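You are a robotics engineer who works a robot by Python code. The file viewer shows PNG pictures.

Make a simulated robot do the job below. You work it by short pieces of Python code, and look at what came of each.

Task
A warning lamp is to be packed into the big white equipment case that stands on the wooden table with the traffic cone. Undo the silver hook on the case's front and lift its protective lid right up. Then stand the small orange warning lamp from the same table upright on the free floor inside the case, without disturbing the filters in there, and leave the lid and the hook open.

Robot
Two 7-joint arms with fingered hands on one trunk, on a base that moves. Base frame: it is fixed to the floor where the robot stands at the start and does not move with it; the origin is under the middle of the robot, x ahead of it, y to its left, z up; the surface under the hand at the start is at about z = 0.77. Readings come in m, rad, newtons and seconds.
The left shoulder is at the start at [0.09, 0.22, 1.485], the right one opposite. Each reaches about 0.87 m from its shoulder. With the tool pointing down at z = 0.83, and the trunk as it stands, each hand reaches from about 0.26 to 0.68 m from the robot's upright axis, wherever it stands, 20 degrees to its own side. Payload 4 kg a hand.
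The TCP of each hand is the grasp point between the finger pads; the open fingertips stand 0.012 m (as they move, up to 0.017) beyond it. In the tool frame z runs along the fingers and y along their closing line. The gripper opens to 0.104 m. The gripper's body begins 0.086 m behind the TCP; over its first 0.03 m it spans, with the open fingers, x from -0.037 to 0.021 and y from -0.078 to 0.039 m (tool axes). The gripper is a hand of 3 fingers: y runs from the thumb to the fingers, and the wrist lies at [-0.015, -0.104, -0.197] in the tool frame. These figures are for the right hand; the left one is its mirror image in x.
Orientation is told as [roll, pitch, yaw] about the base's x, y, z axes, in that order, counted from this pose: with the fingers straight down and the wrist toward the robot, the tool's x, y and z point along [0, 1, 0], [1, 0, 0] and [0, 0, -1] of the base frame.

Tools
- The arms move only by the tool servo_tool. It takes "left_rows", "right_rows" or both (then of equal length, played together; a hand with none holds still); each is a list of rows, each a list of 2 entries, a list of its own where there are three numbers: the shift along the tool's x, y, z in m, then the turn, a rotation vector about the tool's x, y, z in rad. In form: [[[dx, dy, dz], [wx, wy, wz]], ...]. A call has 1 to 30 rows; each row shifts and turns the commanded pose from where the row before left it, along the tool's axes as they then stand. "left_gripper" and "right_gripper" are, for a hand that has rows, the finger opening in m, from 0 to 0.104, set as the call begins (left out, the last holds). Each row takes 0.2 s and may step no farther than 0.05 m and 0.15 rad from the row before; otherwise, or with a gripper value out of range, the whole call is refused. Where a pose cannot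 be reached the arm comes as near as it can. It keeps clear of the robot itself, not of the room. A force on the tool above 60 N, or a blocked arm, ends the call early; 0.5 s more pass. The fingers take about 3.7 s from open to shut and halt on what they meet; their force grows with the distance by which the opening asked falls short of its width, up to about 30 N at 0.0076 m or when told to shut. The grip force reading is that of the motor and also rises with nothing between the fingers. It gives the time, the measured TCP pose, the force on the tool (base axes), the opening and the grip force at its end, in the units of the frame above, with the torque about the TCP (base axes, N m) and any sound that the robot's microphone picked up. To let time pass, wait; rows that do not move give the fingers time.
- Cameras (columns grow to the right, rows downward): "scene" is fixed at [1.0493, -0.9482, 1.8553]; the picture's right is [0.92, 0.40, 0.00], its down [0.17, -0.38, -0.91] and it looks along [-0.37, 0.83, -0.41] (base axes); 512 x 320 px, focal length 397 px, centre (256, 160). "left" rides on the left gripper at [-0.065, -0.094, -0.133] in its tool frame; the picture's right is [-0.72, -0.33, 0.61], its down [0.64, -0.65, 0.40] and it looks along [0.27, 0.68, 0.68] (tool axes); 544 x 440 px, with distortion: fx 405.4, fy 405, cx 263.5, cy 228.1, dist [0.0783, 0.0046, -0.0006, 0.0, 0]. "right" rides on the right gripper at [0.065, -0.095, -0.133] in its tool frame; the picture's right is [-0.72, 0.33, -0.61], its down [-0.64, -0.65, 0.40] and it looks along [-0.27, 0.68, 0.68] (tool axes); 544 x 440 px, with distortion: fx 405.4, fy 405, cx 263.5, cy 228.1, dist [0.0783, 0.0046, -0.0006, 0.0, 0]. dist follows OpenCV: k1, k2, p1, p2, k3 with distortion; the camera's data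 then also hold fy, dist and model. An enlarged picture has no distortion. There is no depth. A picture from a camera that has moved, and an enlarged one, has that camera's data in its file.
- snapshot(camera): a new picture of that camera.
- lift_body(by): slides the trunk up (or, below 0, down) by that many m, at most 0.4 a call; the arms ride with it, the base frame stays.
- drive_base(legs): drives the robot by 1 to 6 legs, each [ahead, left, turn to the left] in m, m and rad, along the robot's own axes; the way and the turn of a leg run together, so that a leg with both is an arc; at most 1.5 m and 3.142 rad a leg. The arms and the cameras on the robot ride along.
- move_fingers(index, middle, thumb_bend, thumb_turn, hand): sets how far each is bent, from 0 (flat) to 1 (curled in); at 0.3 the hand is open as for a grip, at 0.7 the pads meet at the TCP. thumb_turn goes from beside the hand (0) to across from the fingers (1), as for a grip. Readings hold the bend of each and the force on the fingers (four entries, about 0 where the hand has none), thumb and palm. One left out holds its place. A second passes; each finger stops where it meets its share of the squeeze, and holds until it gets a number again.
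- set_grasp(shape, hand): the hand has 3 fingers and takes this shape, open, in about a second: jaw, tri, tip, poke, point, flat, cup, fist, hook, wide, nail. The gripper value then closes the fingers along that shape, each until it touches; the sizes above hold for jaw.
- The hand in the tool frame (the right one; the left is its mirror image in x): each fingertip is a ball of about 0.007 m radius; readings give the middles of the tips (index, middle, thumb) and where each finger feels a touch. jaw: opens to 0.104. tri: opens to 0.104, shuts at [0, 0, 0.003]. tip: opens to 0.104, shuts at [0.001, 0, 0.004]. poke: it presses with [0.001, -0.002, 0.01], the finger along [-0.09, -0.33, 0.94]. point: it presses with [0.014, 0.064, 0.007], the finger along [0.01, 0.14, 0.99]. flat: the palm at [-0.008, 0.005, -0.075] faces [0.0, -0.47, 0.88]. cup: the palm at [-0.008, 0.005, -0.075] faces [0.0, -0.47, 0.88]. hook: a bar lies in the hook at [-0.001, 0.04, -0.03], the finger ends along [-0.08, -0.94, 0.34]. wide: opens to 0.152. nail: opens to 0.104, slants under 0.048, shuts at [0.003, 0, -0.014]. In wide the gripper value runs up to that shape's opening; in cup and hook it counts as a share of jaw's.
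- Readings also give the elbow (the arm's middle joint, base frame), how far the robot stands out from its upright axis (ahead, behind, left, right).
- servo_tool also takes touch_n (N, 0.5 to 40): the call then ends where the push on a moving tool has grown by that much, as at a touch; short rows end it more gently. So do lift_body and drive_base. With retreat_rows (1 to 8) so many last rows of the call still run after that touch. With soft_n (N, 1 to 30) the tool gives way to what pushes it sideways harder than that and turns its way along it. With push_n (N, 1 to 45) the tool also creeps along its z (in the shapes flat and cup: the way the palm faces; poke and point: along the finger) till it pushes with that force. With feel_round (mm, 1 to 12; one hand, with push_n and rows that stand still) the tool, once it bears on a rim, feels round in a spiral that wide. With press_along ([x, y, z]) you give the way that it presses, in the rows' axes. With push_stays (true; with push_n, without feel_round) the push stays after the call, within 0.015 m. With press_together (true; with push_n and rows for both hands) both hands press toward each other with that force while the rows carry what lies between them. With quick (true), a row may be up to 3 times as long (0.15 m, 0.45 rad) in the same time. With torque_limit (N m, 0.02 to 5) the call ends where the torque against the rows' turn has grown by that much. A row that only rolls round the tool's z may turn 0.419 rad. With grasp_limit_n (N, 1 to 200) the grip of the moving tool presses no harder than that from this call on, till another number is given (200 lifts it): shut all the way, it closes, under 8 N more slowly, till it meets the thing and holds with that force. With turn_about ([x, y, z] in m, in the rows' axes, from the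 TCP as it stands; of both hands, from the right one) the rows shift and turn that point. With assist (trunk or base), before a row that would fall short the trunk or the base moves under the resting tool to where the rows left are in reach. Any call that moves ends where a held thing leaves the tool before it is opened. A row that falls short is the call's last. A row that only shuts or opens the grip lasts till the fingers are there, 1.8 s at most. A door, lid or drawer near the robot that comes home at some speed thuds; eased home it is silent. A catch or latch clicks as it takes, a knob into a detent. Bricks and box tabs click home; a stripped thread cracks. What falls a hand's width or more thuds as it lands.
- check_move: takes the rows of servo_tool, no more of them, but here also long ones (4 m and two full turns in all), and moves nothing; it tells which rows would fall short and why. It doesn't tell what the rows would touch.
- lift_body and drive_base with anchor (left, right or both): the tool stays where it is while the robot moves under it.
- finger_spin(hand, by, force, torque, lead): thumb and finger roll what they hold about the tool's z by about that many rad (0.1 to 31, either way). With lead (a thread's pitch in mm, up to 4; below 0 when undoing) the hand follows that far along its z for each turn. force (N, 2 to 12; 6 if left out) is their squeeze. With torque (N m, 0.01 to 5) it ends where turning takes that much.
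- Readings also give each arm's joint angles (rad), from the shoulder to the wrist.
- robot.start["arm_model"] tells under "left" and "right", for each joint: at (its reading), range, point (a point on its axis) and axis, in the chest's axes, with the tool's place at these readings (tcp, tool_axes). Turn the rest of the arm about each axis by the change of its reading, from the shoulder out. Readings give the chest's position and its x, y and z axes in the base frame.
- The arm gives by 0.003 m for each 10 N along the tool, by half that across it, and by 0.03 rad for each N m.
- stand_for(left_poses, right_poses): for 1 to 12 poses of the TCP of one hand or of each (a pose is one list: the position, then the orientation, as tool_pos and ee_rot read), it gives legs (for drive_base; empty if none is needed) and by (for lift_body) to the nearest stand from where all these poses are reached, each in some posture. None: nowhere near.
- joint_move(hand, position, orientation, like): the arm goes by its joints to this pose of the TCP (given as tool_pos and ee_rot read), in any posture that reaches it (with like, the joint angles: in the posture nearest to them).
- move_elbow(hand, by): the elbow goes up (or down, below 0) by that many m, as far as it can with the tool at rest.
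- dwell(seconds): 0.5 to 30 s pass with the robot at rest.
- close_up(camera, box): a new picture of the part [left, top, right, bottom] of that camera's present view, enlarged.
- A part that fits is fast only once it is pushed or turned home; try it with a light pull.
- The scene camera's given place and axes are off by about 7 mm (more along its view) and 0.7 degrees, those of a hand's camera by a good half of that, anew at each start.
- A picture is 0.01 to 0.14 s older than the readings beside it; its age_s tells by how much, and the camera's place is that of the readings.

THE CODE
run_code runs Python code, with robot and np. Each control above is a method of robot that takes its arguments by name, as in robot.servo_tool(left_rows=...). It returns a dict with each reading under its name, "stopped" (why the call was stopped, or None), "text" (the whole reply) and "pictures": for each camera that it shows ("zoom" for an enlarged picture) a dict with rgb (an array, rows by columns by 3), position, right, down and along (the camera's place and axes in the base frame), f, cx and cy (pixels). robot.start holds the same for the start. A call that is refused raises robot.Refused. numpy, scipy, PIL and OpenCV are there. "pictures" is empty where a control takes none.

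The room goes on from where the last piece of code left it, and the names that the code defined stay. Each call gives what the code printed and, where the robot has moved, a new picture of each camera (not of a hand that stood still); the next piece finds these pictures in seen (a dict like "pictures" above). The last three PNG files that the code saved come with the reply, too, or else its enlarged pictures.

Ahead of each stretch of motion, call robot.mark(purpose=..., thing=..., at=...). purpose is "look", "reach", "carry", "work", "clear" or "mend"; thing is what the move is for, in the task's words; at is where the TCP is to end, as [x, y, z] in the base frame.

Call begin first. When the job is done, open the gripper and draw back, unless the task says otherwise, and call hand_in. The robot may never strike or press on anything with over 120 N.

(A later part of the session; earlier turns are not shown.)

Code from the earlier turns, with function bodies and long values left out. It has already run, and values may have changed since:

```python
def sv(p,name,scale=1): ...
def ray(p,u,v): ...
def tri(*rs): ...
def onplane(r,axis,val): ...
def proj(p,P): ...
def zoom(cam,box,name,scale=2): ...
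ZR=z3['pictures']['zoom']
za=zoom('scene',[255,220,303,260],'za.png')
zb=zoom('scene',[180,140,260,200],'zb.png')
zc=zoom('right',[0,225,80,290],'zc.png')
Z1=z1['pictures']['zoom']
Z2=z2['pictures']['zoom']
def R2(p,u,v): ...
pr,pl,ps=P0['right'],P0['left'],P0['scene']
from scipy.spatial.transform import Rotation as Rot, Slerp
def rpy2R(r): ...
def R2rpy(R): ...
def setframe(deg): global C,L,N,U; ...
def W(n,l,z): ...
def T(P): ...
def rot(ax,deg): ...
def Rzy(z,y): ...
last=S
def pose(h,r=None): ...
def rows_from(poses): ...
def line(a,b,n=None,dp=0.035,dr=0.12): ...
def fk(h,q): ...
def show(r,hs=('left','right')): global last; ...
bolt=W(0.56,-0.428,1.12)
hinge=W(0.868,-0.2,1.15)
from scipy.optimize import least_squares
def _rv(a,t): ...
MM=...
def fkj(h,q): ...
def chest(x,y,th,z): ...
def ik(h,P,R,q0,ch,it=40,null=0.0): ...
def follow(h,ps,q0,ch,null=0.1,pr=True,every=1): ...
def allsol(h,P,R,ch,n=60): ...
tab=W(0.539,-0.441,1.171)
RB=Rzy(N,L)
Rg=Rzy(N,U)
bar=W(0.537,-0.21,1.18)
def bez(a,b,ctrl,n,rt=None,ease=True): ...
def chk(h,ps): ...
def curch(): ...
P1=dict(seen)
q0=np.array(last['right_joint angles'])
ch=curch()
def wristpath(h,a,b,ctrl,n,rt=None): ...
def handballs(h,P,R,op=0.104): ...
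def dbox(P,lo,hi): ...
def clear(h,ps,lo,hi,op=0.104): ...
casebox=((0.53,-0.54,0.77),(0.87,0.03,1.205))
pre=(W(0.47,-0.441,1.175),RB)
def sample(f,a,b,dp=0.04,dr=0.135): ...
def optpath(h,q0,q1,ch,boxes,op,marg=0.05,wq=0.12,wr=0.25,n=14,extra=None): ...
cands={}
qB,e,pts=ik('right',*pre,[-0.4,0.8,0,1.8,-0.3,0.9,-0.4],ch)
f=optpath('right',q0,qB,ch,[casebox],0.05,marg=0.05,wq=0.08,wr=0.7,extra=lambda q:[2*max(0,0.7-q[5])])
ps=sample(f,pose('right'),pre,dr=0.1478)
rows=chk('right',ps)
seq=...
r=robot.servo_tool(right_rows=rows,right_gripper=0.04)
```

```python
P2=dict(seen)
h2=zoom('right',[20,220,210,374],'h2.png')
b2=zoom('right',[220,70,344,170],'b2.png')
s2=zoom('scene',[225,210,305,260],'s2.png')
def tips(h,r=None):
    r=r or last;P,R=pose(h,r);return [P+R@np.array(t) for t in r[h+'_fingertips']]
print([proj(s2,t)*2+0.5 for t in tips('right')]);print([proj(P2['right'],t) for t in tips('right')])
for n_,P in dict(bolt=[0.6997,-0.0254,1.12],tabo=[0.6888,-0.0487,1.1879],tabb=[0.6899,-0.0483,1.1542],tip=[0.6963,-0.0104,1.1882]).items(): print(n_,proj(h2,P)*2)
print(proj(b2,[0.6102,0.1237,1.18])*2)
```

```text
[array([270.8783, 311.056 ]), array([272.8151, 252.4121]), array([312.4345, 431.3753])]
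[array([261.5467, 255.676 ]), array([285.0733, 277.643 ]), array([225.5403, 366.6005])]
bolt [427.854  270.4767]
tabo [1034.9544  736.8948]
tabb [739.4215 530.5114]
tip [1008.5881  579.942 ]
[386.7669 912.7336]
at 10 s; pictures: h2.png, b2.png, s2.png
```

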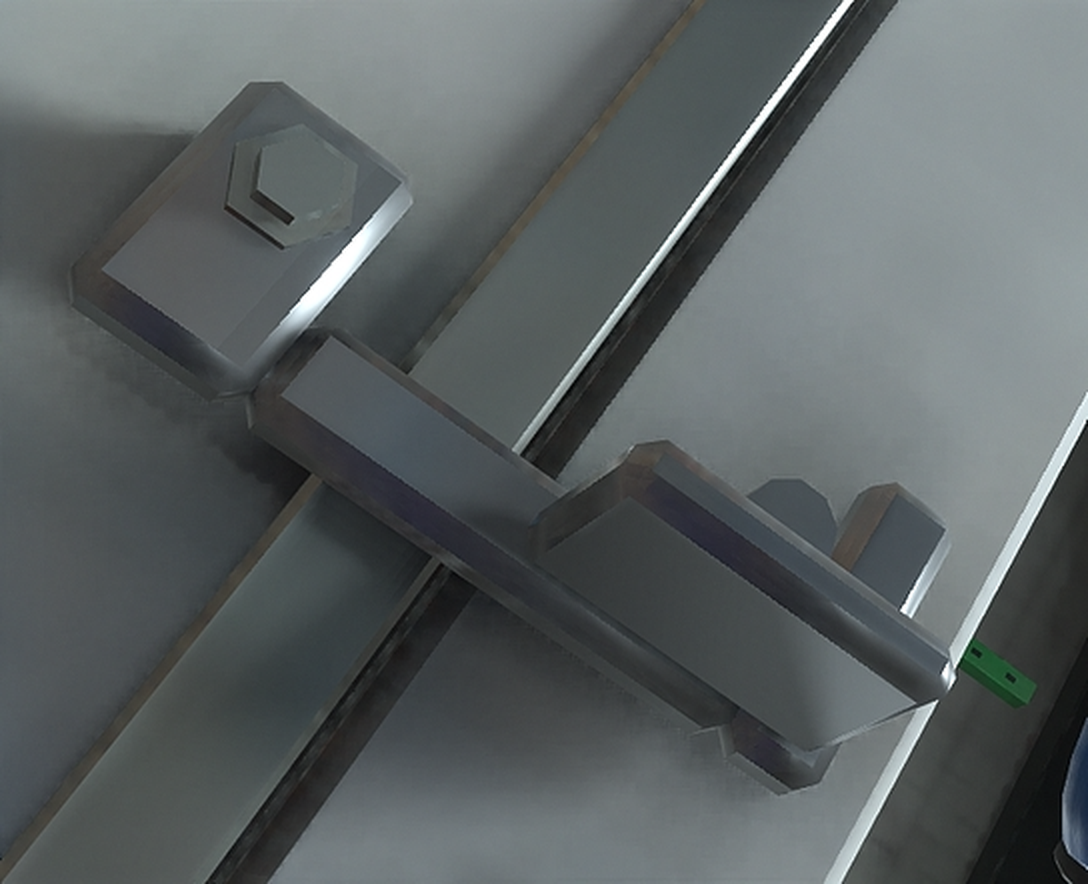

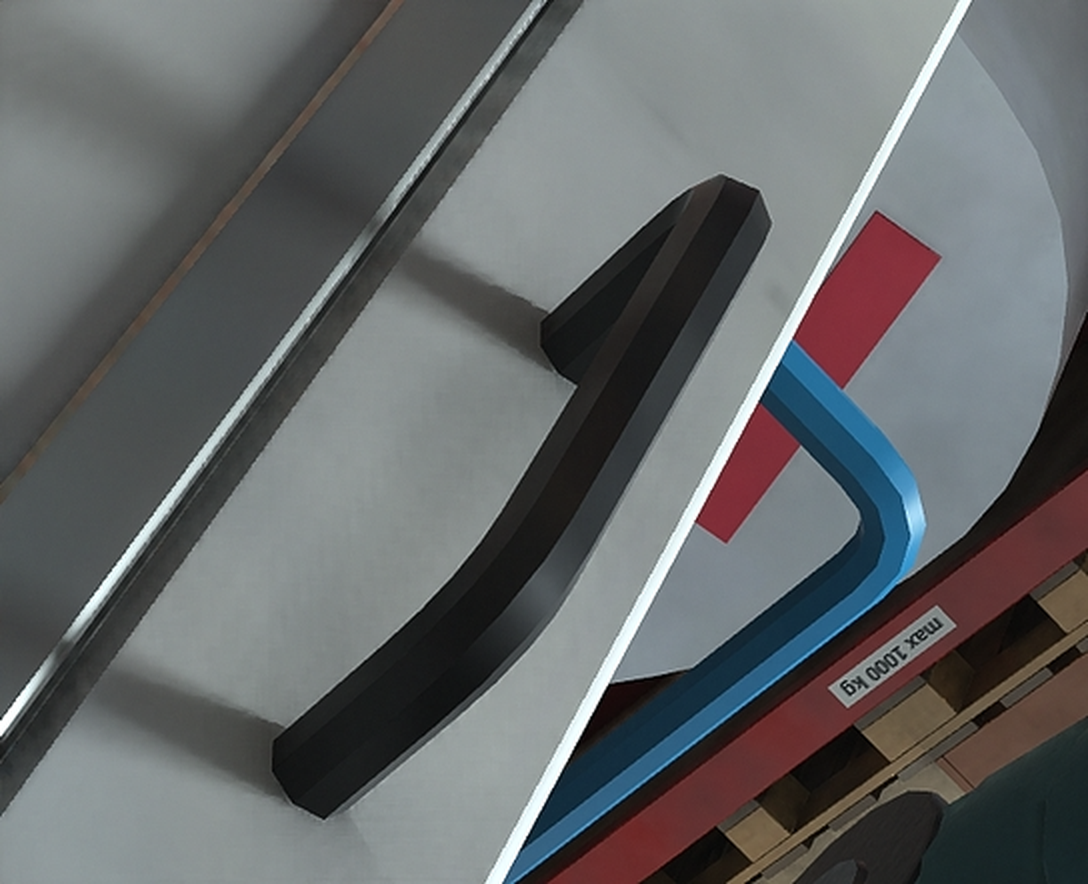

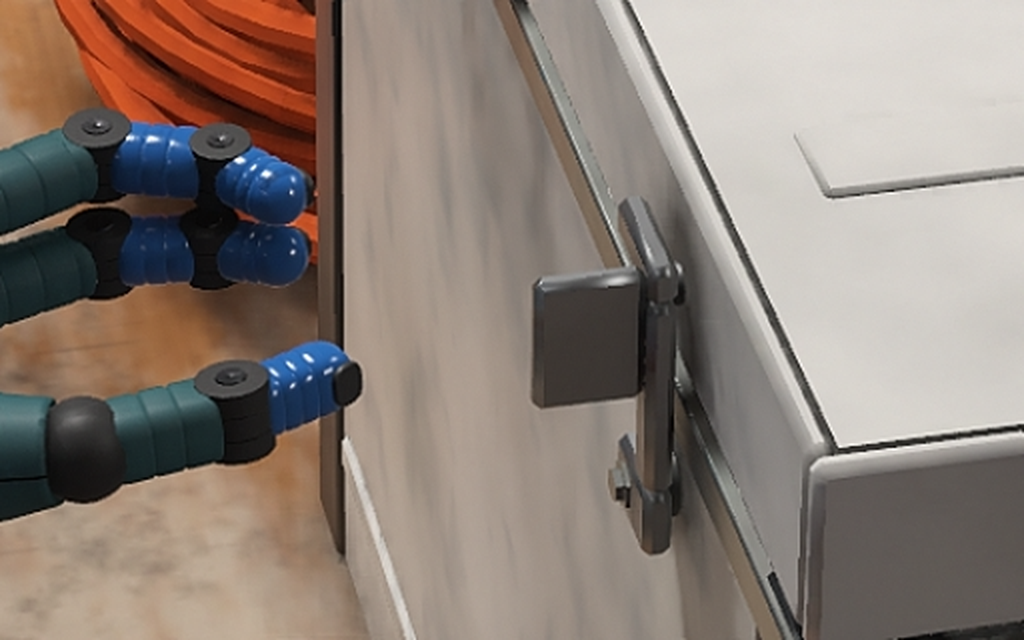

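```python
t2=zoom('right',[235,215,335,296],'t2.png')
tl=zoom('left',[190,185,290,266],'tl.png')
sl_=zoom('scene',[205,15,269,55],'sl.png')
print([proj(t2,t)*2+0.5 for t in tips('right')]);print([proj(tl,t)*2+0.5 for t in tips('left')]);print([proj(sl_,t)*2+0.5 for t in tips('left')])
r2=last
```

```text
[array([289.6052, 444.6479]), array([545.8701, 683.8884]), array([ -99.235 , 1641.9276])]
[array([602.506 , 330.9162]), array([362.1182, 534.5405]), array([1588.6379, 2962.0162])]
[array([687.423 , 635.1045]), array([680.2124, 626.7996]), array([263.9853, 641.5287])]
at 10 s; pictures: t2.png, tl.png, sl.png
```

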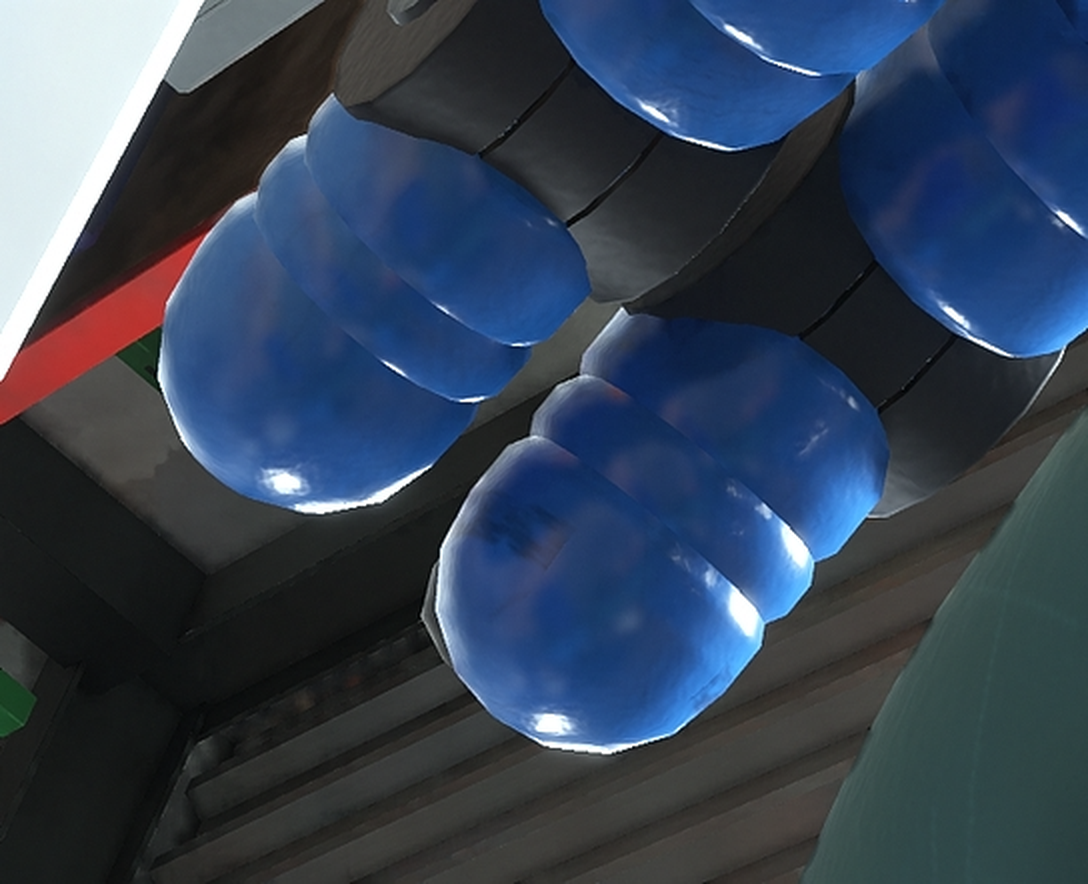

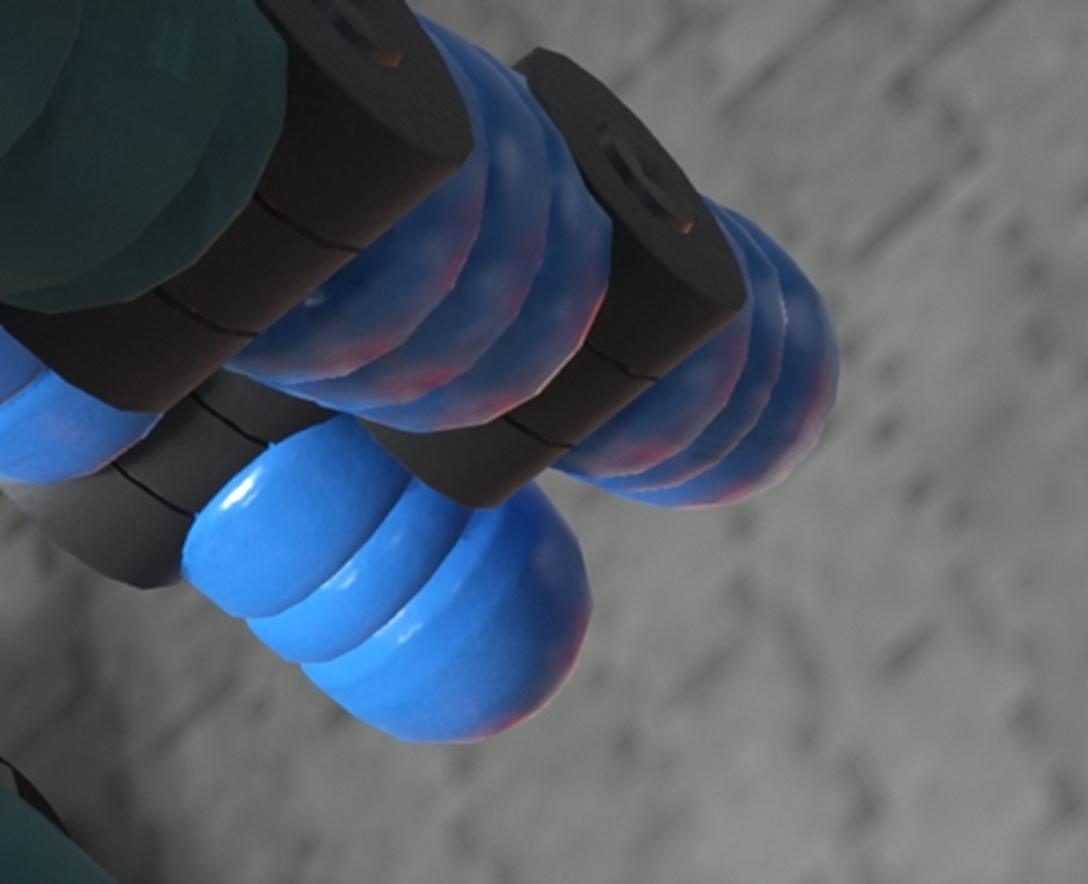

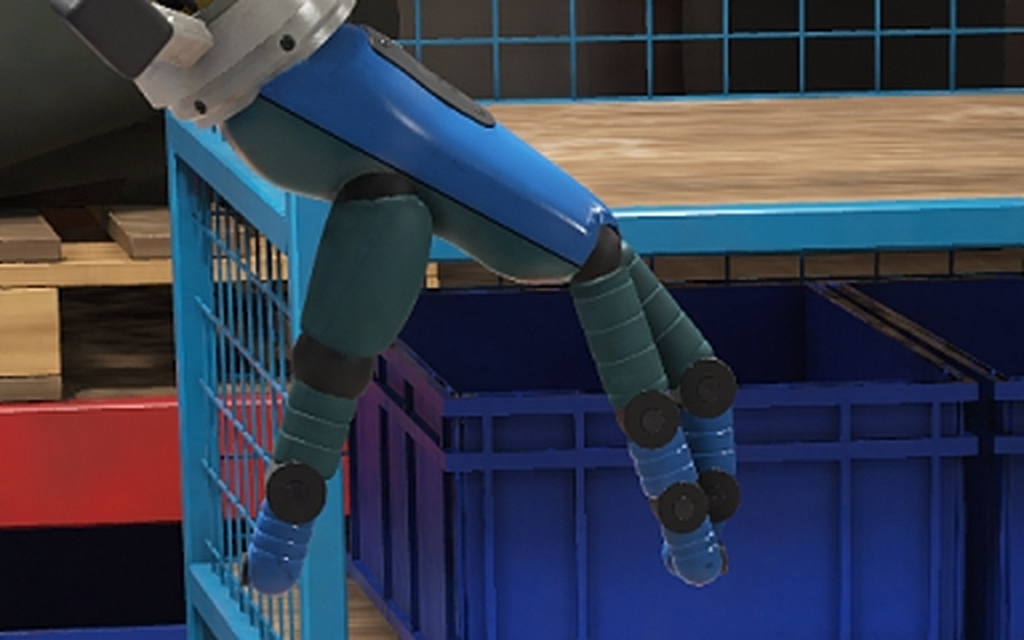

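```python
def nrm(p,u,v,s=2):
    o,d=ray(p,(u+0.5)/s-0.5,(v+0.5)/s-0.5);M=np.array([p['right'],p['down'],p['along']]).T;c=M.T@d;return o,M,c[:2]/c[2]
OBS=[];KNOWN={}
def ob(name,cam,p,u,v,s=2,sig=0.0015): OBS.append((name,cam,*nrm(p,u,v,s),sig))
for i,t in enumerate(tips('right',r2)): KNOWN['rt%d'%i]=t
for i,t in enumerate(tips('left',r2)): KNOWN['lt%d'%i]=t
ob('rt0','right',t2,318,355,sig=0.004);ob('rt1','right',t2,596,593,sig=0.004);ob('lt0','left',tl,682,350,sig=0.004);ob('lt1','left',tl,438,586,sig=0.004)
ob('lt0','scene',sl_,695,560,sig=0.0008);ob('lt2','scene',sl_,272,569,sig=0.0008)
for i,uv in enumerate([(280,256),(279,195),(322,371)]): ob('rt%d'%i,'scene',s2,*uv,sig=0.0008)
for n_,a,b,c in [('bolt',(414,442),(209,275),(297,178)),('tabT',(320,192),(346,277),(945,678)),('tabB',(322,346),(298,308),(650,460)),('tip',(430,92),(250,178),(940,530))]:
    ob(n_,'scene',za,*a,sig=0.001);ob(n_,'right',ZR,*b,s=1,sig=0.002);ob(n_,'right',h2,*c,sig=0.004)
ob('pin','right',ZR,282,218,s=1,sig=0.002);ob('pin','right',h2,790,525,sig=0.004)
ob('tabI','scene',za,448,180,sig=0.001);ob('tabI','right',ZR,348,200,s=1,sig=0.002);ob('tabI','right',h2,815,750,sig=0.005)
ob('hr','scene',Z2,216,85,s=1);ob('hr','right',zc,313,245,sig=0.002);ob('hr','right',b2,315,770,sig=0.003)
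ob('hl','scene',Z2,192,35,s=1);ob('hl','right',b2,575,343,sig=0.003)
ob('hc','scene',Z2,181,86,s=1);ob('hc','right',zc,275,490,sig=0.003);ob('hc','right',b2,510,595,sig=0.005)
ob('nr','scene',za,694,402);ob('nr','right',pr,417,505,sig=0.003)
ob('fr','scene',Z1,843,345);ob('fr','right',pr,391,241,sig=0.003);ob('fr','left',pl,904,4,sig=0.005)
ob('fl','scene',Z1,621,88);ob('fl','left',pl,648,627,sig=0.003);ob('fl','right',P1['right'],165.5,221,s=1,sig=0.004)
ob('nl','scene',zb,850,238);ob('nl','right',P1['right'],39,381,s=1,sig=0.005)
def BA():
    global CAL,PT
    names=sorted({o[0] for o in OBS if o[0] not in KNOWN});cams=['scene','right','left']
    x0=np.r_[np.zeros(18),np.concatenate([tri(*[(o[2],o[3]@np.r_[o[4],1]/np.linalg.norm(np.r_[o[4],1])) for o in OBS if o[0]==n])[0] for n in names])]
    sg=np.r_[[.005,.005,.01],[.009]*3,[.003,.003,.005],[.005]*3,[.003,.003,.005],[.005]*3]
    def res(x):
        r=list(x[:18]/sg)
        for n,c,o,M,xy,s in OBS:
            P=KNOWN[n] if n in KNOWN else x[18+3*names.index(n):][:3];k=cams.index(c)*6
            q=Rot.from_rotvec(x[k+3:k+6]).as_matrix().T@(M.T@(P-o)-x[k:k+3]);r+=list((q[:2]/q[2]-xy)/s)
        return np.array(r)
    so=least_squares(res,x0,loss='soft_l1');x=so.x
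    CAL={c:x[6*i:6*i+6] for i,c in enumerate(cams)};PT={n:x[18+3*i:21+3*i] for i,n in enumerate(names)}
    print(CAL);rr=res(x)[18:].reshape(-1,2)
    print([(o[0],o[1],np.round(e,1).tolist()) for o,e in zip(OBS,rr) if np.abs(e).max()>1.3])
    for n in names: print(n,T(PT[n]))
BA()
def cray(cam,p,u,v,s=2):
    o,M,xy=nrm(p,u,v,s);c=CAL[cam];d=M@Rot.from_rotvec(c[3:]).as_matrix()@np.r_[xy,1];return o+M@c[:3],d/np.linalg.norm(d)
def cproj(cam,p,P,s=2):
    M=np.array([p['right'],p['down'],p['along']]).T;c=CAL[cam]
    q=Rot.from_rotvec(c[3:]).as_matrix().T@(M.T@(np.array(P)-p['position'])-c[:3]);return (proj(p,p['position']+M@q)+0.5)*s-0.5
def onT(r,axis,val): return onplane((T(r[0]),T(r[1])),axis,val)
```

```text
{'scene': array([ 0.0005,  0.0024,  0.0029, -0.0092, -0.0021,  0.001 ]), 'right': array([-0.0025,  0.002 ,  0.0034, -0.0115,  0.0045, -0.0023]), 'left': array([-0.0024, -0.0015,  0.0053,  0.0005, -0.0078, -0.0004])}
[('tip', 'right', [1.6, 0.0])]
bolt [ 0.5491 -0.4345  1.1086]
fl [ 0.8605 -0.0004  1.1905]
fr [ 0.8583 -0.5394  1.1918]
hc [ 0.536  -0.2575  1.1679]
hl [ 0.563  -0.1718  1.1668]
hr [ 0.5643 -0.2598  1.1673]
nl [ 0.5682 -0.0022  1.1919]
nr [ 0.5712 -0.5367  1.1895]
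pin [ 0.5485 -0.4338  1.1633]
tabB [ 0.5276 -0.447   1.1444]
tabI [ 0.5508 -0.4489  1.1773]
tabT [ 0.5271 -0.4471  1.1768]
tip [ 0.5547 -0.4206  1.1778]
at 10 s; pictures: none, as the robot has not moved
```

```python
tab=W(0.532,-0.4465,1.159);piv=W(0.532,-0.4345,1.1086)
robot.mark(purpose='reach',thing='silver hook',at=tab.tolist())
ps=bez(pose('right'),(tab,RB),[W(0.495,-0.4465,1.159)],6)
r=robot.servo_tool(right_rows=rows_from([pose('right')]+ps),right_gripper=0.028);show(r,('right',))
Z=[[0,0,0],[0,0,0]]
if r['stopped'] is None and np.linalg.norm(r['right_contact_force'])<4:
    r=robot.servo_tool(right_rows=[Z],right_gripper=0.0,grasp_limit_n=15);show(r,('right',))
s3=zoom('scene',[240,215,304,255],'s3.png')
```

```text
t 11.8 stopped None base [0.0697, 0.0551, 0.637] chest [0.073, 0.0543, 1.4685]
right T [ 0.5333 -0.4456  1.1592] rot [-1.573, -0.001, 2.191] F(nlz) [-0.3031 -0.7669  1.    ] M [0.0279 0.0046 0.01  ] open 0.0257 grip 0.1 ff [0.0, 0.1, 0.0, 0.0, 0.0, 0.0] 
   q [0.808, 1.616, -2.086, 1.677, 1.143, 1.353, -1.452] elbow T [ 0.2478 -0.5354  1.4834] tips [[0.0061, 0.021, 0.0041], [-0.0111, 0.0207, 0.0038], [-0.0004, -0.0215, 0.0027]]
  > right joints allow a turn about the tool's z of: [4.887, -1.047]
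t 13.1 stopped None base [0.0697, 0.0551, 0.637] chest [0.0729, 0.0545, 1.4685]
right T [ 0.533  -0.4458  1.1592] rot [-1.572, 0.001, 2.193] F(nlz) [ 0.2079 -1.2557  0.1   ] M [ 0.0244 -0.0175  0.01  ] open 0.0001 grip 15.1 ff [6.9, 2.3, 0.0, 0.1, 10.2, 0.1] 
   q [0.806, 1.616, -2.086, 1.677, 1.143, 1.353, -1.452] elbow T [ 0.2478 -0.5354  1.4834] tips [[0.006, 0.0066, 0.0035], [-0.0112, 0.0078, 0.0039], [-0.0004, -0.0091, 0.0037]]
  > left_mean force: [-0.22, 0.01, -0.08]
  > right_mean force: [-0.04, -0.16, 0.11]
  > right_touch: [[0.0056, 0.0011, 0.0045], [-0.011, 0.0022, 0.0048], [-0.0001, -0.0041, 0.0047]]
  > right joints allow a turn about the tool's z of: [4.887, -1.047]
at 13 s; pictures: scene, right, s3.png
```

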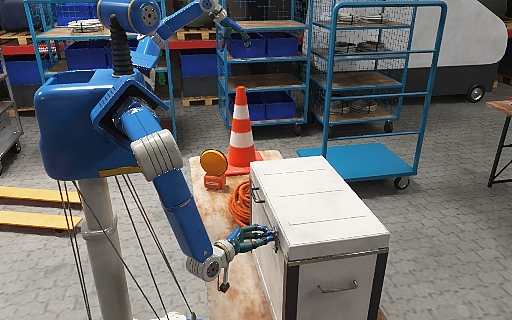

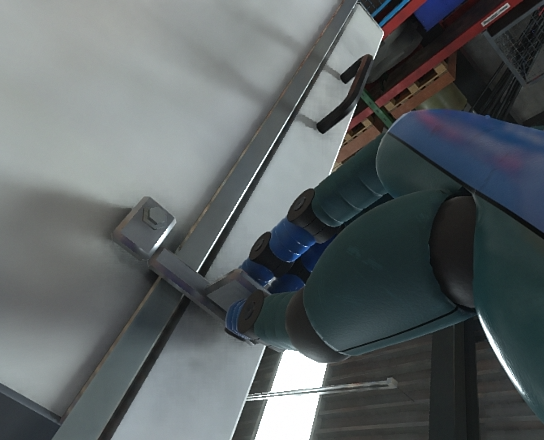

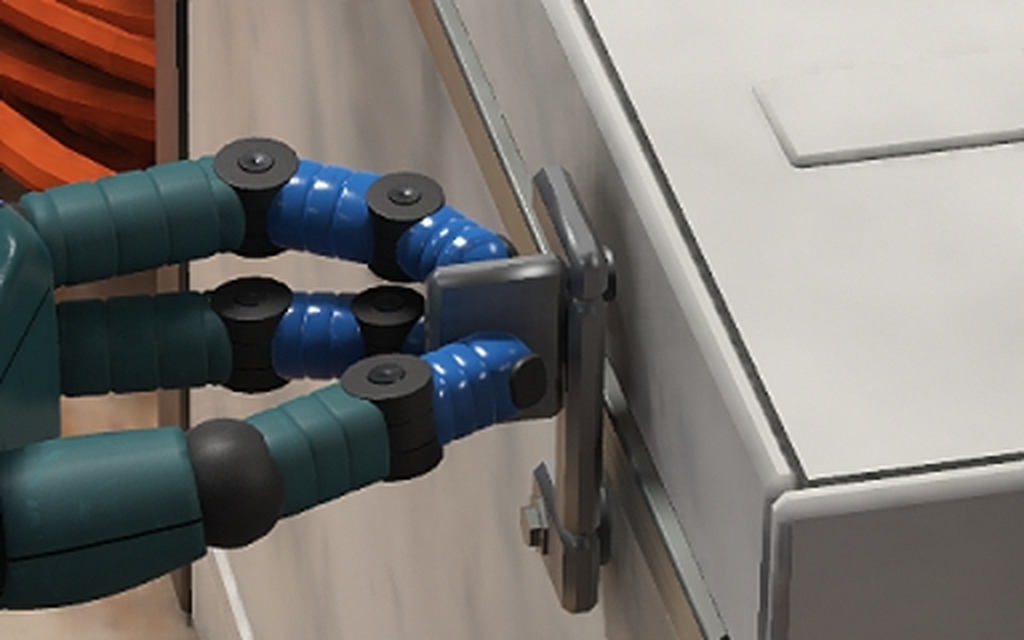

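```python
P,R=pose('right')
ps=[(piv+rot(N,a)@(P-piv),rot(N,a)@R) for a in np.linspace(0,90,16)[1:]]
robot.mark(purpose='work',thing='silver hook',at=ps[-1][0].tolist())
r=robot.servo_tool(right_rows=rows_from([(P,R)]+ps),touch_n=9);show(r,('right',))
print('angle',np.degrees(Rot.from_matrix(pose('right')[1]@R.T).as_rotvec()@N))
s3=zoom('scene',[240,220,320,270],'s3.png')
```

```text
t 17.1 stopped stopped in row 15 (right hand): the force on the tool changed by as much as was asked; the commanded pose now lies on the row's line, as far along as the tool got base [0.0697, 0.0551, 0.637] chest [0.0738, 0.0544, 1.4675]
right T [ 0.5313 -0.4863  1.102 ] rot [-1.616, -1.5, 2.237] F(nlz) [ 3.1037 -0.1312  2.5   ] M [-0.0245 -0.0686  0.02  ] open 0.0001 grip 14.8 ff [10.8, 6.4, 0.0, 0.0, 14.8, 0.0] 
   q [0.099, 1.075, -1.196, 1.121, 1.386, 1.789, -0.101] elbow T [ 0.2052 -0.487   1.2954] tips [[0.0047, 0.0068, 0.0054], [-0.0112, 0.0093, 0.0043], [-0.0007, -0.0081, 0.0028]]
  > right_touch: [[0.0039, 0.0033, 0.0043], [-0.0124, 0.0041, 0.0041], [-0.0015, -0.0032, 0.0031]]
  > right joints allow a turn about the tool's z of: [5.236, -2.618]
  > stopped in row 15 (right hand): the force on the tool changed by as much as was asked; the commanded pose now lies on the row's line, as far along as the tool got
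angle 86.00490045197543
at 17 s; pictures: scene, right, s3.png
```

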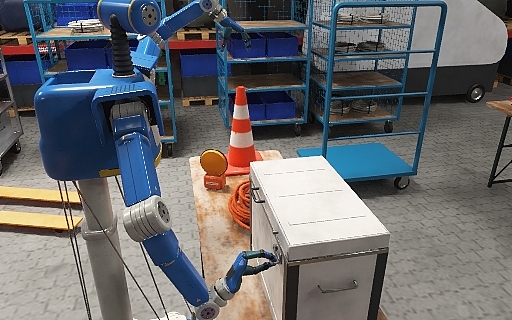

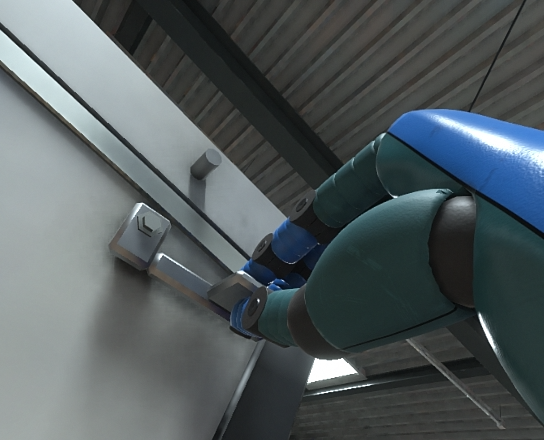

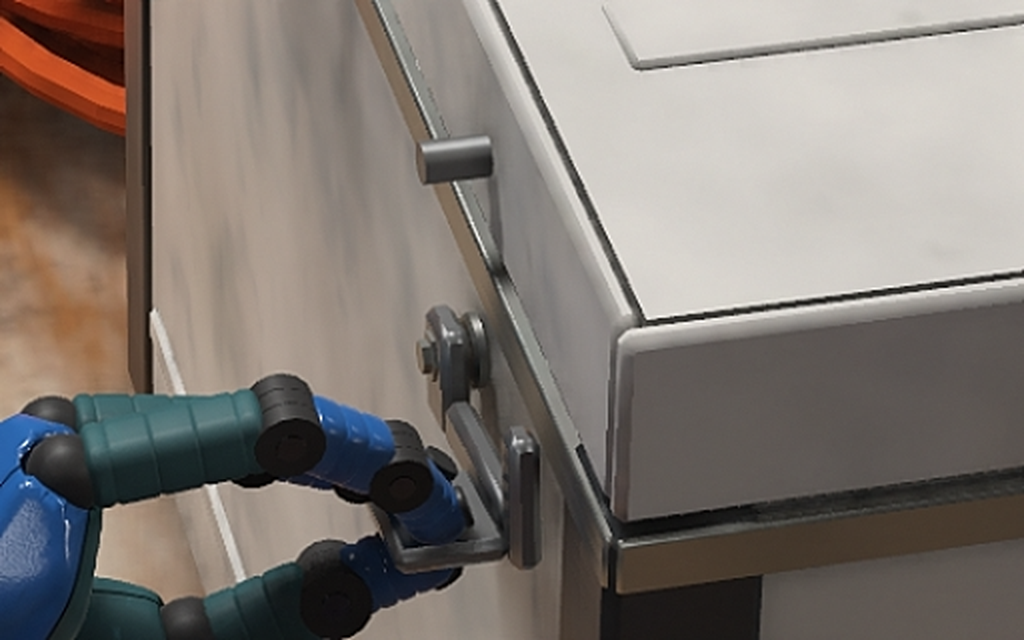

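```python
P3=dict(seen)
bar=W(0.5335,-0.216,1.1675);hinge=W(0.866,-0.216,1.14)
def lidpose(a,pitch,yaw=0,deep=0.0):
    R=rot(L,pitch)@rot(U,yaw)@Rzy(N,U)
    return hinge+rot(L,a)@(bar-hinge)+deep*R[:,2],R
P,R=pose('right')
for yaw in (0,10,20,30,-10):
  for nm,pf in (('quad',lambda a:50*(a/100)**2),('lin',lambda a:10+0.4*a),('lin2',lambda a:25+0.25*a),('const',lambda a:40+0.1*a)):
    g=lidpose(0,pf(0),yaw)
    seq=[(P-0.04*N,R)]+line((P-0.04*N,R),(g[0]-0.04*N,g[1]),n=5)+[g]+[lidpose(a,pf(a),yaw) for a in range(5,111,5)]
    print(yaw,nm,robot.check_move(right_rows=rows_from([(P,R)]+seq))['text'].splitlines()[0][:170])
```

```text
0 quad every row is in reach
0 lin every row is in reach
0 lin2 right hand would fall short: row 12, 13, 14, 15, 16, 17, 18, 19, 20, 21, 22, 23, 24, 25, 26, 27, 28, 29 (row 12: joint 4 at its end (1 is at the shoulder); short by 0.025
0 const right hand would fall short: row 10, 11, 12, 13, 14, 15, 16, 17, 18, 19, 20, 21, 22, 23, 24, 25, 26, 27, 28, 29 (row 10: joint 4 at its end (1 is at the shoulder); short 
10 quad every row is in reach
10 lin every row is in reach
10 lin2 right hand would fall short: row 13 (row 13: joint 4 at its end (1 is at the shoulder); short by 0.01 m and 0.017 rad; another posture of the arm reaches the last pose; w
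10 const right hand would fall short: row 10, 11, 12, 13, 14, 15, 16, 17, 18, 19, 20, 21, 22, 23, 24, 25 (row 10: joint 4 at its end (1 is at the shoulder); short by 0.007 m and 0
20 quad right hand would fall short: row 29 (row 29: the arm is stretched; short by 0.006 m and 0.017 rad; no clear posture reaches the last pose from here; it does with the base
20 lin every row is in reach
20 lin2 every row is in reach
20 const every row is in reach
30 quad right hand would fall short: row 29 (row 29: the arm is stretched; short by 0.016 m and 0.052 rad; no clear posture reaches the last pose from here; it does with the base
30 lin right hand would fall short: row 29 (row 29: the arm is stretched; short by 0.009 m and 0.017 rad; no clear posture reaches the last pose from here; it does with the base
30 lin2 right hand would fall short: row 29 (row 29: the arm is stretched; short by 0.007 m and 0.0 rad; no clear posture reaches the last pose from here; it does with the base 0
30 const right hand would fall short: row 29 (row 29: the arm is stretched; short by 0.006 m and 0.0 rad; no clear posture reaches the last pose from here; it does with the base 0
-10 quad right hand would fall short: row 25, 26, 27, 28, 29 (row 25: joint 5, 7 at its end (1 is at the shoulder); short by 0.028 m and 0.087 rad; another posture of the arm reac
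-10 lin right hand would fall short: row 19, 20, 21, 22, 23, 24, 25, 26, 27, 28 (row 19: joint 5 at its end (1 is at the shoulder); short by 0.014 m and 0.017 rad; another postur
-10 lin2 right hand would fall short: row 12, 13, 14, 15, 16, 18, 19, 20, 21, 22, 23, 24, 25, 26, 27, 28 (row 12: joint 4, 7 at its end (1 is at the shoulder); short by 0.01 m and
-10 const right hand would fall short: row 10, 11, 12, 13, 14, 15, 16, 17, 18, 19, 20, 21, 22, 23, 24, 25, 26, 27, 28 (row 10: joint 4 at its end (1 is at the shoulder); short by 0
at 17 s; pictures: scene
```

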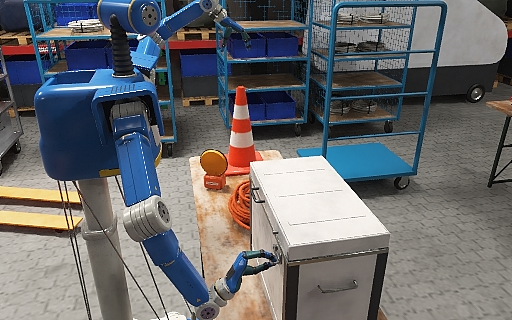

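```python
P,R=pose('right')
robot.mark(purpose='clear',thing='silver hook',at=(P-0.04*N).tolist())
r=robot.servo_tool(right_rows=[Z],right_gripper=0.03,grasp_limit_n=200);last=r
YAW=5;pf=lambda a:5+45*(a/100)**1.5
g=lidpose(0,pf(0),YAW)
preh=(g[0]-0.04*g[1][:,2],g[1])
P,R=pose('right')
ps=bez((P,R),preh,[P-0.085*N,W(0.465,-0.25,1.171)],11)
print(np.round([T(p) for p,_ in ps],3))
robot.mark(purpose='reach',thing="protective lid's handle",at=g[0].tolist())
r=robot.servo_tool(right_rows=rows_from([(P,R)]+ps),right_gripper=0.034);show(r,('right',))
s4=zoom('scene',[220,172,300,222],'s4.png')
print(cproj('scene',s4,bar))
```

```text
[[ 0.514 -0.482  1.104]
 [ 0.497 -0.467  1.108]
 [ 0.484 -0.442  1.115]
 [ 0.476 -0.413  1.124]
 [ 0.471 -0.381  1.132]
 [ 0.47  -0.348  1.141]
 [ 0.471 -0.316  1.15 ]
 [ 0.474 -0.286  1.158]
 [ 0.479 -0.258  1.164]
 [ 0.485 -0.236  1.169]
 [ 0.494 -0.219  1.171]]
t 22.4 stopped None base [0.0697, 0.0551, 0.637] chest [0.0726, 0.0545, 1.4682]
right T [ 0.4933 -0.2214  1.1708] rot [0.062, -1.487, 0.652] F(nlz) [ 0.1386 -0.8371 -0.4   ] M [-0.0046  0.0279 -0.02  ] open 0.0341 grip 0.0 ff [0.0, 0.0, 0.0, 0.0, 0.0, 0.0] 
   q [-0.035, 1.026, -1.145, 1.962, 1.215, 1.494, -0.813] elbow T [ 0.1708 -0.4821  1.2794] tips [[0.007, 0.0247, 0.0039], [-0.0114, 0.0245, 0.0038], [0.0, -0.0257, 0.0034]]
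  > right joints allow a turn about the tool's z of: [2.443, -1.92]
[427.8077 302.2178]
at 22 s; pictures: scene, right, s4.png
```

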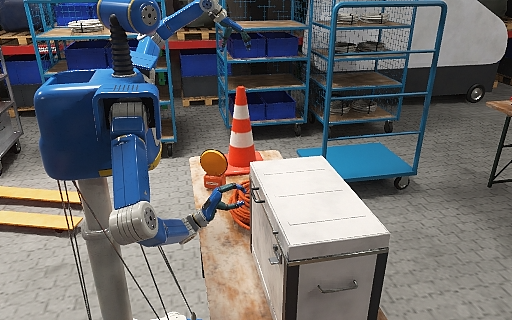

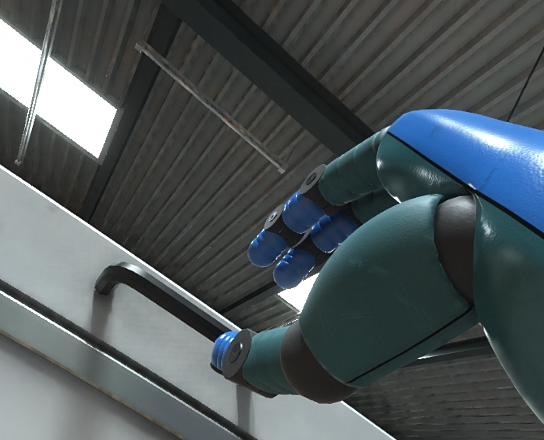

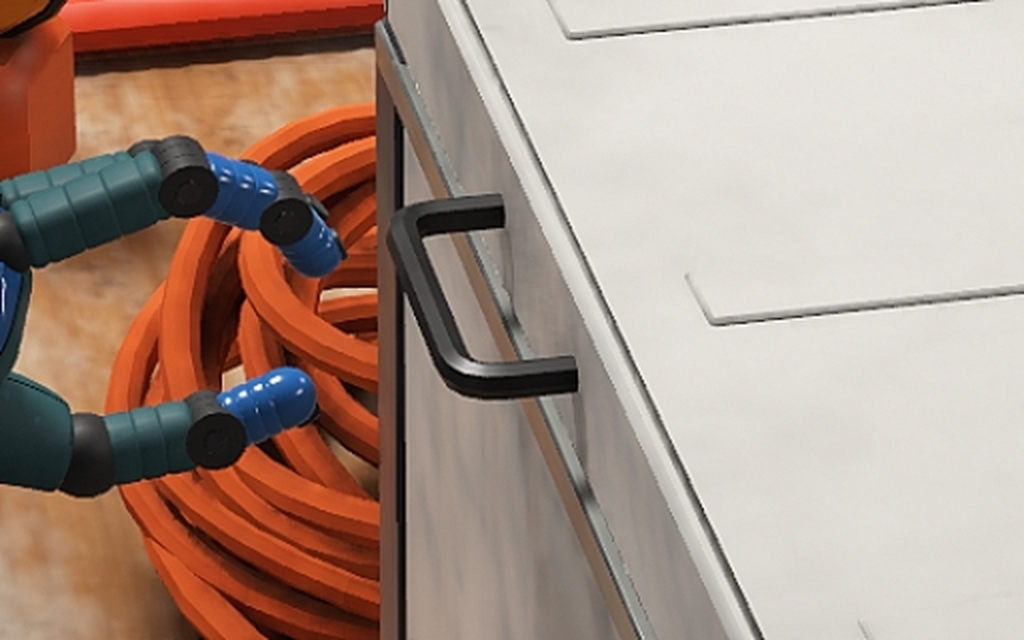

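```python
P4=dict(seen)
for uv in [(150,286),(190,314)]: print(onT(cray('right',P4['right'],*uv,s=1),2,1.1675))
bar=W(0.534,-0.216,1.1675);hinge=W(0.867,-0.216,1.141)
DEEP=0.011
g=lidpose(0,pf(0),YAW,DEEP)
P,R=pose('right')
ps=bez((P,R),g,[],4)
t=robot.check_move(right_rows=rows_from([(P,R)]+ps+[lidpose(a,pf(a),YAW,DEEP) for a in range(5,111,5)]))['text'];print(t)
robot.mark(purpose='reach',thing="protective lid's handle",at=g[0].tolist())
r=robot.servo_tool(right_rows=rows_from([(P,R)]+ps),right_gripper=0.026);show(r,('right',))
if r['stopped'] is None and np.linalg.norm(r['right_contact_force'])<4:
    r=robot.servo_tool(right_rows=[Z],right_gripper=0.0);show(r,('right',))
s4=zoom('scene',[220,172,300,222],'s4.png')
```

```text
[ 0.5355 -0.1851  1.1675]
[ 0.5362 -0.2083  1.1675]
every row is in reach
right fingertips at the last pose, as now bent (base frame): [[0.962, 0.431, 1.446], [0.974, 0.418, 1.446], [0.932, 0.402, 1.42]]
t 23.6 stopped None base [0.0697, 0.0551, 0.637] chest [0.0727, 0.0545, 1.4682]
right T [ 0.5473 -0.2146  1.1691] rot [0.058, -1.486, 0.65] F(nlz) [ 0.5812 -0.0471 -1.    ] M [ 0.0104 -0.0198 -0.01  ] open 0.026 grip 0.0 ff [0.0, 0.1, 0.1, 0.0, 0.0, 0.0] 
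   q [0.052, 0.955, -1.094, 1.873, 1.279, 1.414, -0.794] elbow T [ 0.1931 -0.4688  1.2638] tips [[0.0053, 0.0202, 0.0045], [-0.0118, 0.0203, 0.0034], [-0.0002, -0.0197, 0.0026]]
  > right joints allow a turn about the tool's z of: [2.793, -1.92]
t 25.4 stopped None base [0.0697, 0.0551, 0.637] chest [0.0732, 0.056, 1.4686]
right T [ 0.5475 -0.2149  1.1665] rot [0.057, -1.485, 0.648] F(nlz) [1.5006 0.8935 0.1   ] M [ 0.0348 -0.0372  0.04  ] open 0.0001 grip 30.0 ff [0.2, 0.0, 0.0, 0.0, 0.1, 0.1] 
   q [0.052, 0.955, -1.094, 1.871, 1.279, 1.415, -0.794] elbow T [ 0.1936 -0.4654  1.2619] tips [[0.0052, 0.0035, 0.0022], [-0.0107, -0.0006, 0.0017], [0.0002, -0.0046, 0.0023]]
  > left_mean force: [-0.01, 0.1, 0.14]
  > right_mean force: [-0.05, 0.04, -0.79]
  > right joints allow a turn about the tool's z of: [2.793, -1.92]
at 25 s; pictures: scene, right, s4.png
```

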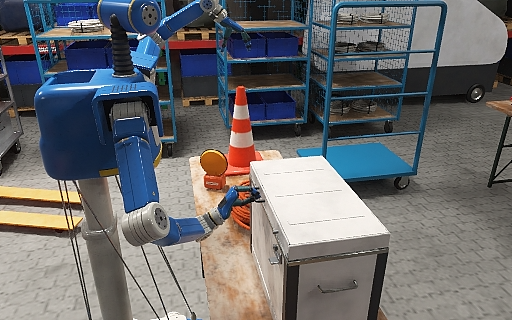

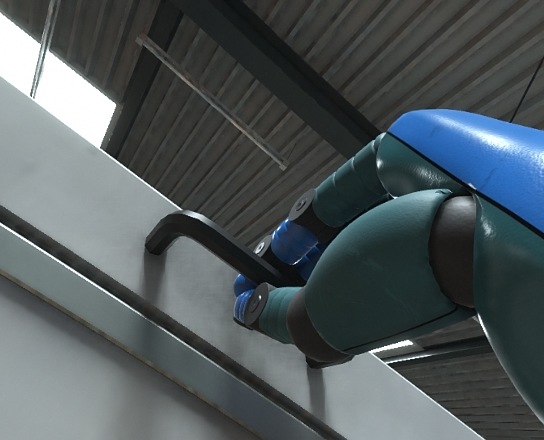

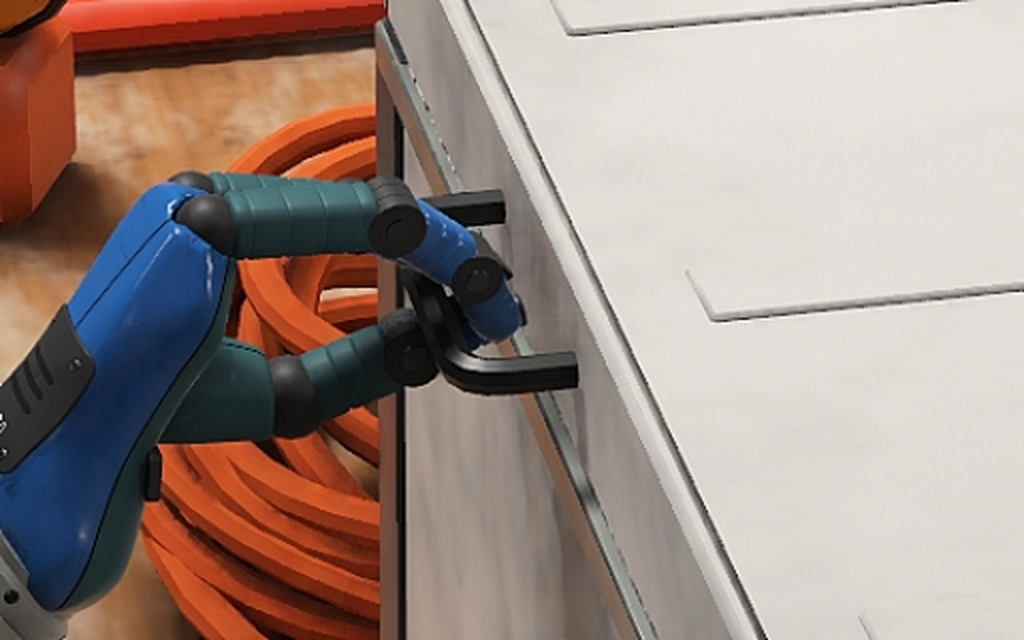

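```python
cmd=g
angs=[1.5,4,8,12,16,20,24,28,32,36,40,44,47,49]
ps=[lidpose(a,pf(a),YAW,DEEP) for a in angs]
robot.mark(purpose='work',thing='protective lid',at=lidpose(100,pf(100),YAW,DEEP)[0].tolist())
r=robot.servo_tool(right_rows=rows_from([cmd]+ps));show(r,('right',));cmd=ps[-1];print('cmd',T(cmd[0]))
s5=zoom('scene',[250,90,420,270],'s5.png')
s6=zoom('scene',[360,220,408,260],'s6.png')
```

```text
t 28.6 stopped None base [0.0697, 0.0551, 0.637] chest [0.077, 0.0572, 1.4672]
right T [ 0.6802 -0.2156  1.4049] rot [0.088, -1.208, 0.614] F(nlz) [ 3.5574  0.1589 -7.7   ] M [-0.0093 -0.0302 -0.06  ] open 0.0001 grip 29.8 ff [0.0, 0.1, 0.0, 0.0, 0.0, 0.0] 
   q [0.452, 1.307, -0.696, 2.361, 2.463, 1.045, -1.335] elbow T [ 0.2771 -0.5159  1.3967] tips [[0.0052, 0.0028, 0.0026], [-0.0081, 0.0, 0.0011], [0.0014, -0.0042, 0.0007]]
  > right joints allow a turn about the tool's z of: [2.269, -5.585]
cmd [ 0.6788 -0.215   1.4059]
at 29 s; pictures: scene, right, s5.png, s6.png
```

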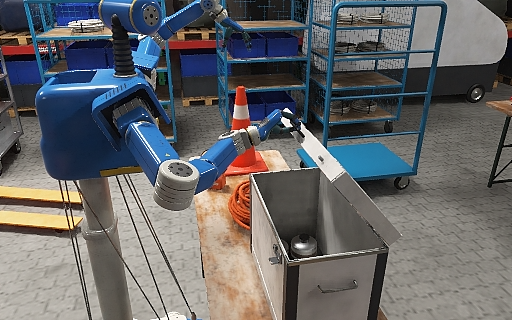

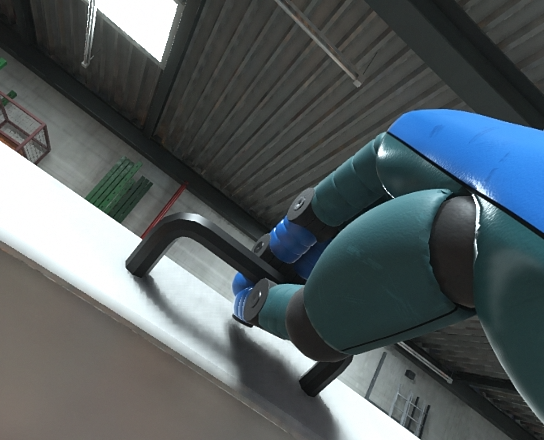

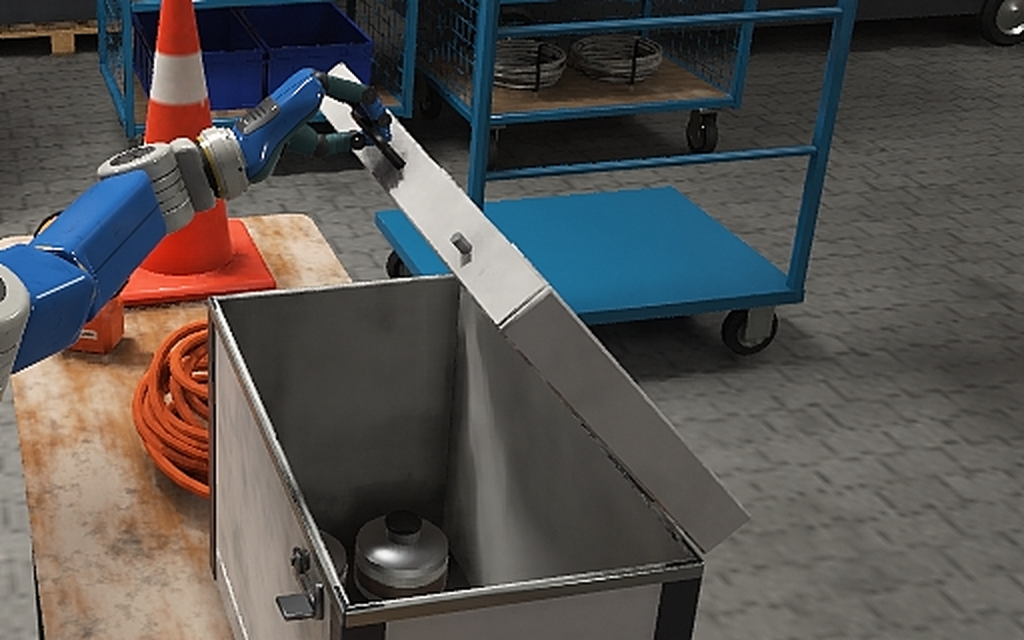

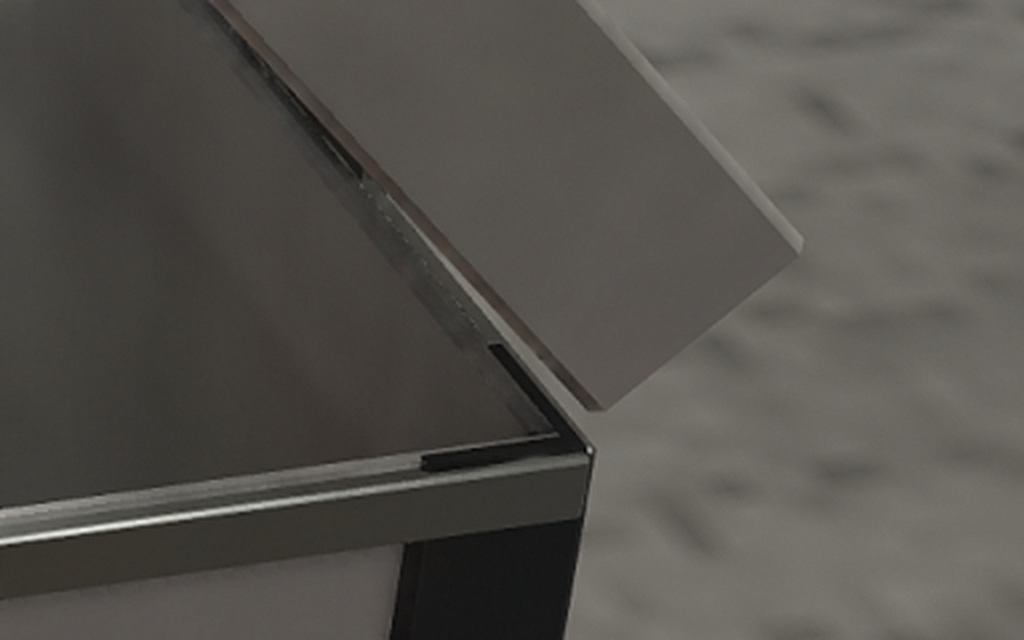

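```python
l0=-0.542
A0=[onT(cray('scene',za,666,420),1,l0),onT(cray('scene',Z1,849,349),1,l0)]
s7=zoom('scene',[310,160,358,200],'s7.png')
A1=[onT(cray('scene',s5,551,290),1,l0),onT(cray('scene',s6,803,247),1,l0)]
print(A0,A1,onT(cray('scene',s6,602,411),1,l0),onT(cray('scene',s6,592,452),1,l0-0.003))
a0=np.array(A0)[:,[0,2]];a1=np.array(A1)[:,[0,2]];c0=a0[:,0]+1j*a0[:,1];c1=a1[:,0]+1j*a1[:,1]
e=(c1[0]-c1[1])/(c0[0]-c0[1]);print(abs(e),np.degrees(np.angle(e)));e/=abs(e);print((c1-e*c0)/(1-e))
def chkseq(h,ps): return robot.check_move(**{h+'_rows':rows_from(ps)})['text'].splitlines()[0][:200]
for dy in (0,10,20):
  for pe in (40,50,60):
    seq=[lidpose(a,pf(49)+(pe-pf(49))*(a-49)/51,YAW+dy*min(1,(a-49)/25),DEEP) for a in np.arange(49,113,3)]
    print(dy,pe,chkseq('right',seq))
```

```text
[array([ 0.5648, -0.542 ,  1.1908]), array([ 0.8629, -0.542 ,  1.1887])] [array([ 0.7084, -0.542 ,  1.4011]), array([ 0.9031, -0.542 ,  1.1761])] [ 0.8685 -0.542   1.1455] [ 0.8659 -0.545   1.1391]
0.9979842610417415 -48.71444928873066
[0.8688+1.1374j 0.8691+1.138j ]
0 40 right hand would fall short: row 10, 11, 12, 13 (row 10: joint 5 at its end (1 is at the shoulder); short by 0.017 m and 0.017 rad; another posture of the arm reaches the last pose; with assist the ro
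0 50 right hand would fall short: row 7, 8, 9, 10, 11, 12, 13, 14, 15, 16, 17, 19 (row 7: joint 5 at its end (1 is at the shoulder); short by 0.015 m and 0.017 rad; the last pose is in reach with the trunk
0 60 right hand would fall short: row 6, 7, 8, 9, 10, 11, 12, 13, 14, 15, 16, 18, 20 (row 6: joint 5 at its end (1 is at the shoulder); short by 0.01 m and 0.035 rad; no clear posture reaches the last pose
10 40 every row is in reach
10 50 right hand would fall short: row 21 (row 21: the arm is stretched; short by 0.008 m and 0.017 rad; no clear posture reaches the last pose from here; it does with the base 0.1 m ahead and 0.0 to the le
10 60 right hand would fall short: row 20, 21 (row 20: the arm is stretched; short by 0.014 m and 0.035 rad; no clear posture reaches the last pose from here; it does with the base 0.1 m ahead and 0.0 to th
20 40 right hand would fall short: row 21 (row 21: the arm is stretched; short by 0.005 m and 0.0 rad; no clear posture reaches the last pose from here; it does with the base 0.1 m ahead and 0.0 to the left
20 50 right hand would fall short: row 21 (row 21: the arm is stretched; short by 0.017 m and 0.035 rad; no clear posture reaches the last pose from here; it does with the base 0.1 m ahead and 0.0 to the le
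20 60 right hand would fall short: row 19, 20, 21 (row 19: the arm is stretched; short by 0.003 m and 0.0 rad; no clear posture reaches the last pose from here; it does with the base 0.1 m ahead and 0.0 to
at 29 s; pictures: scene, s7.png
```

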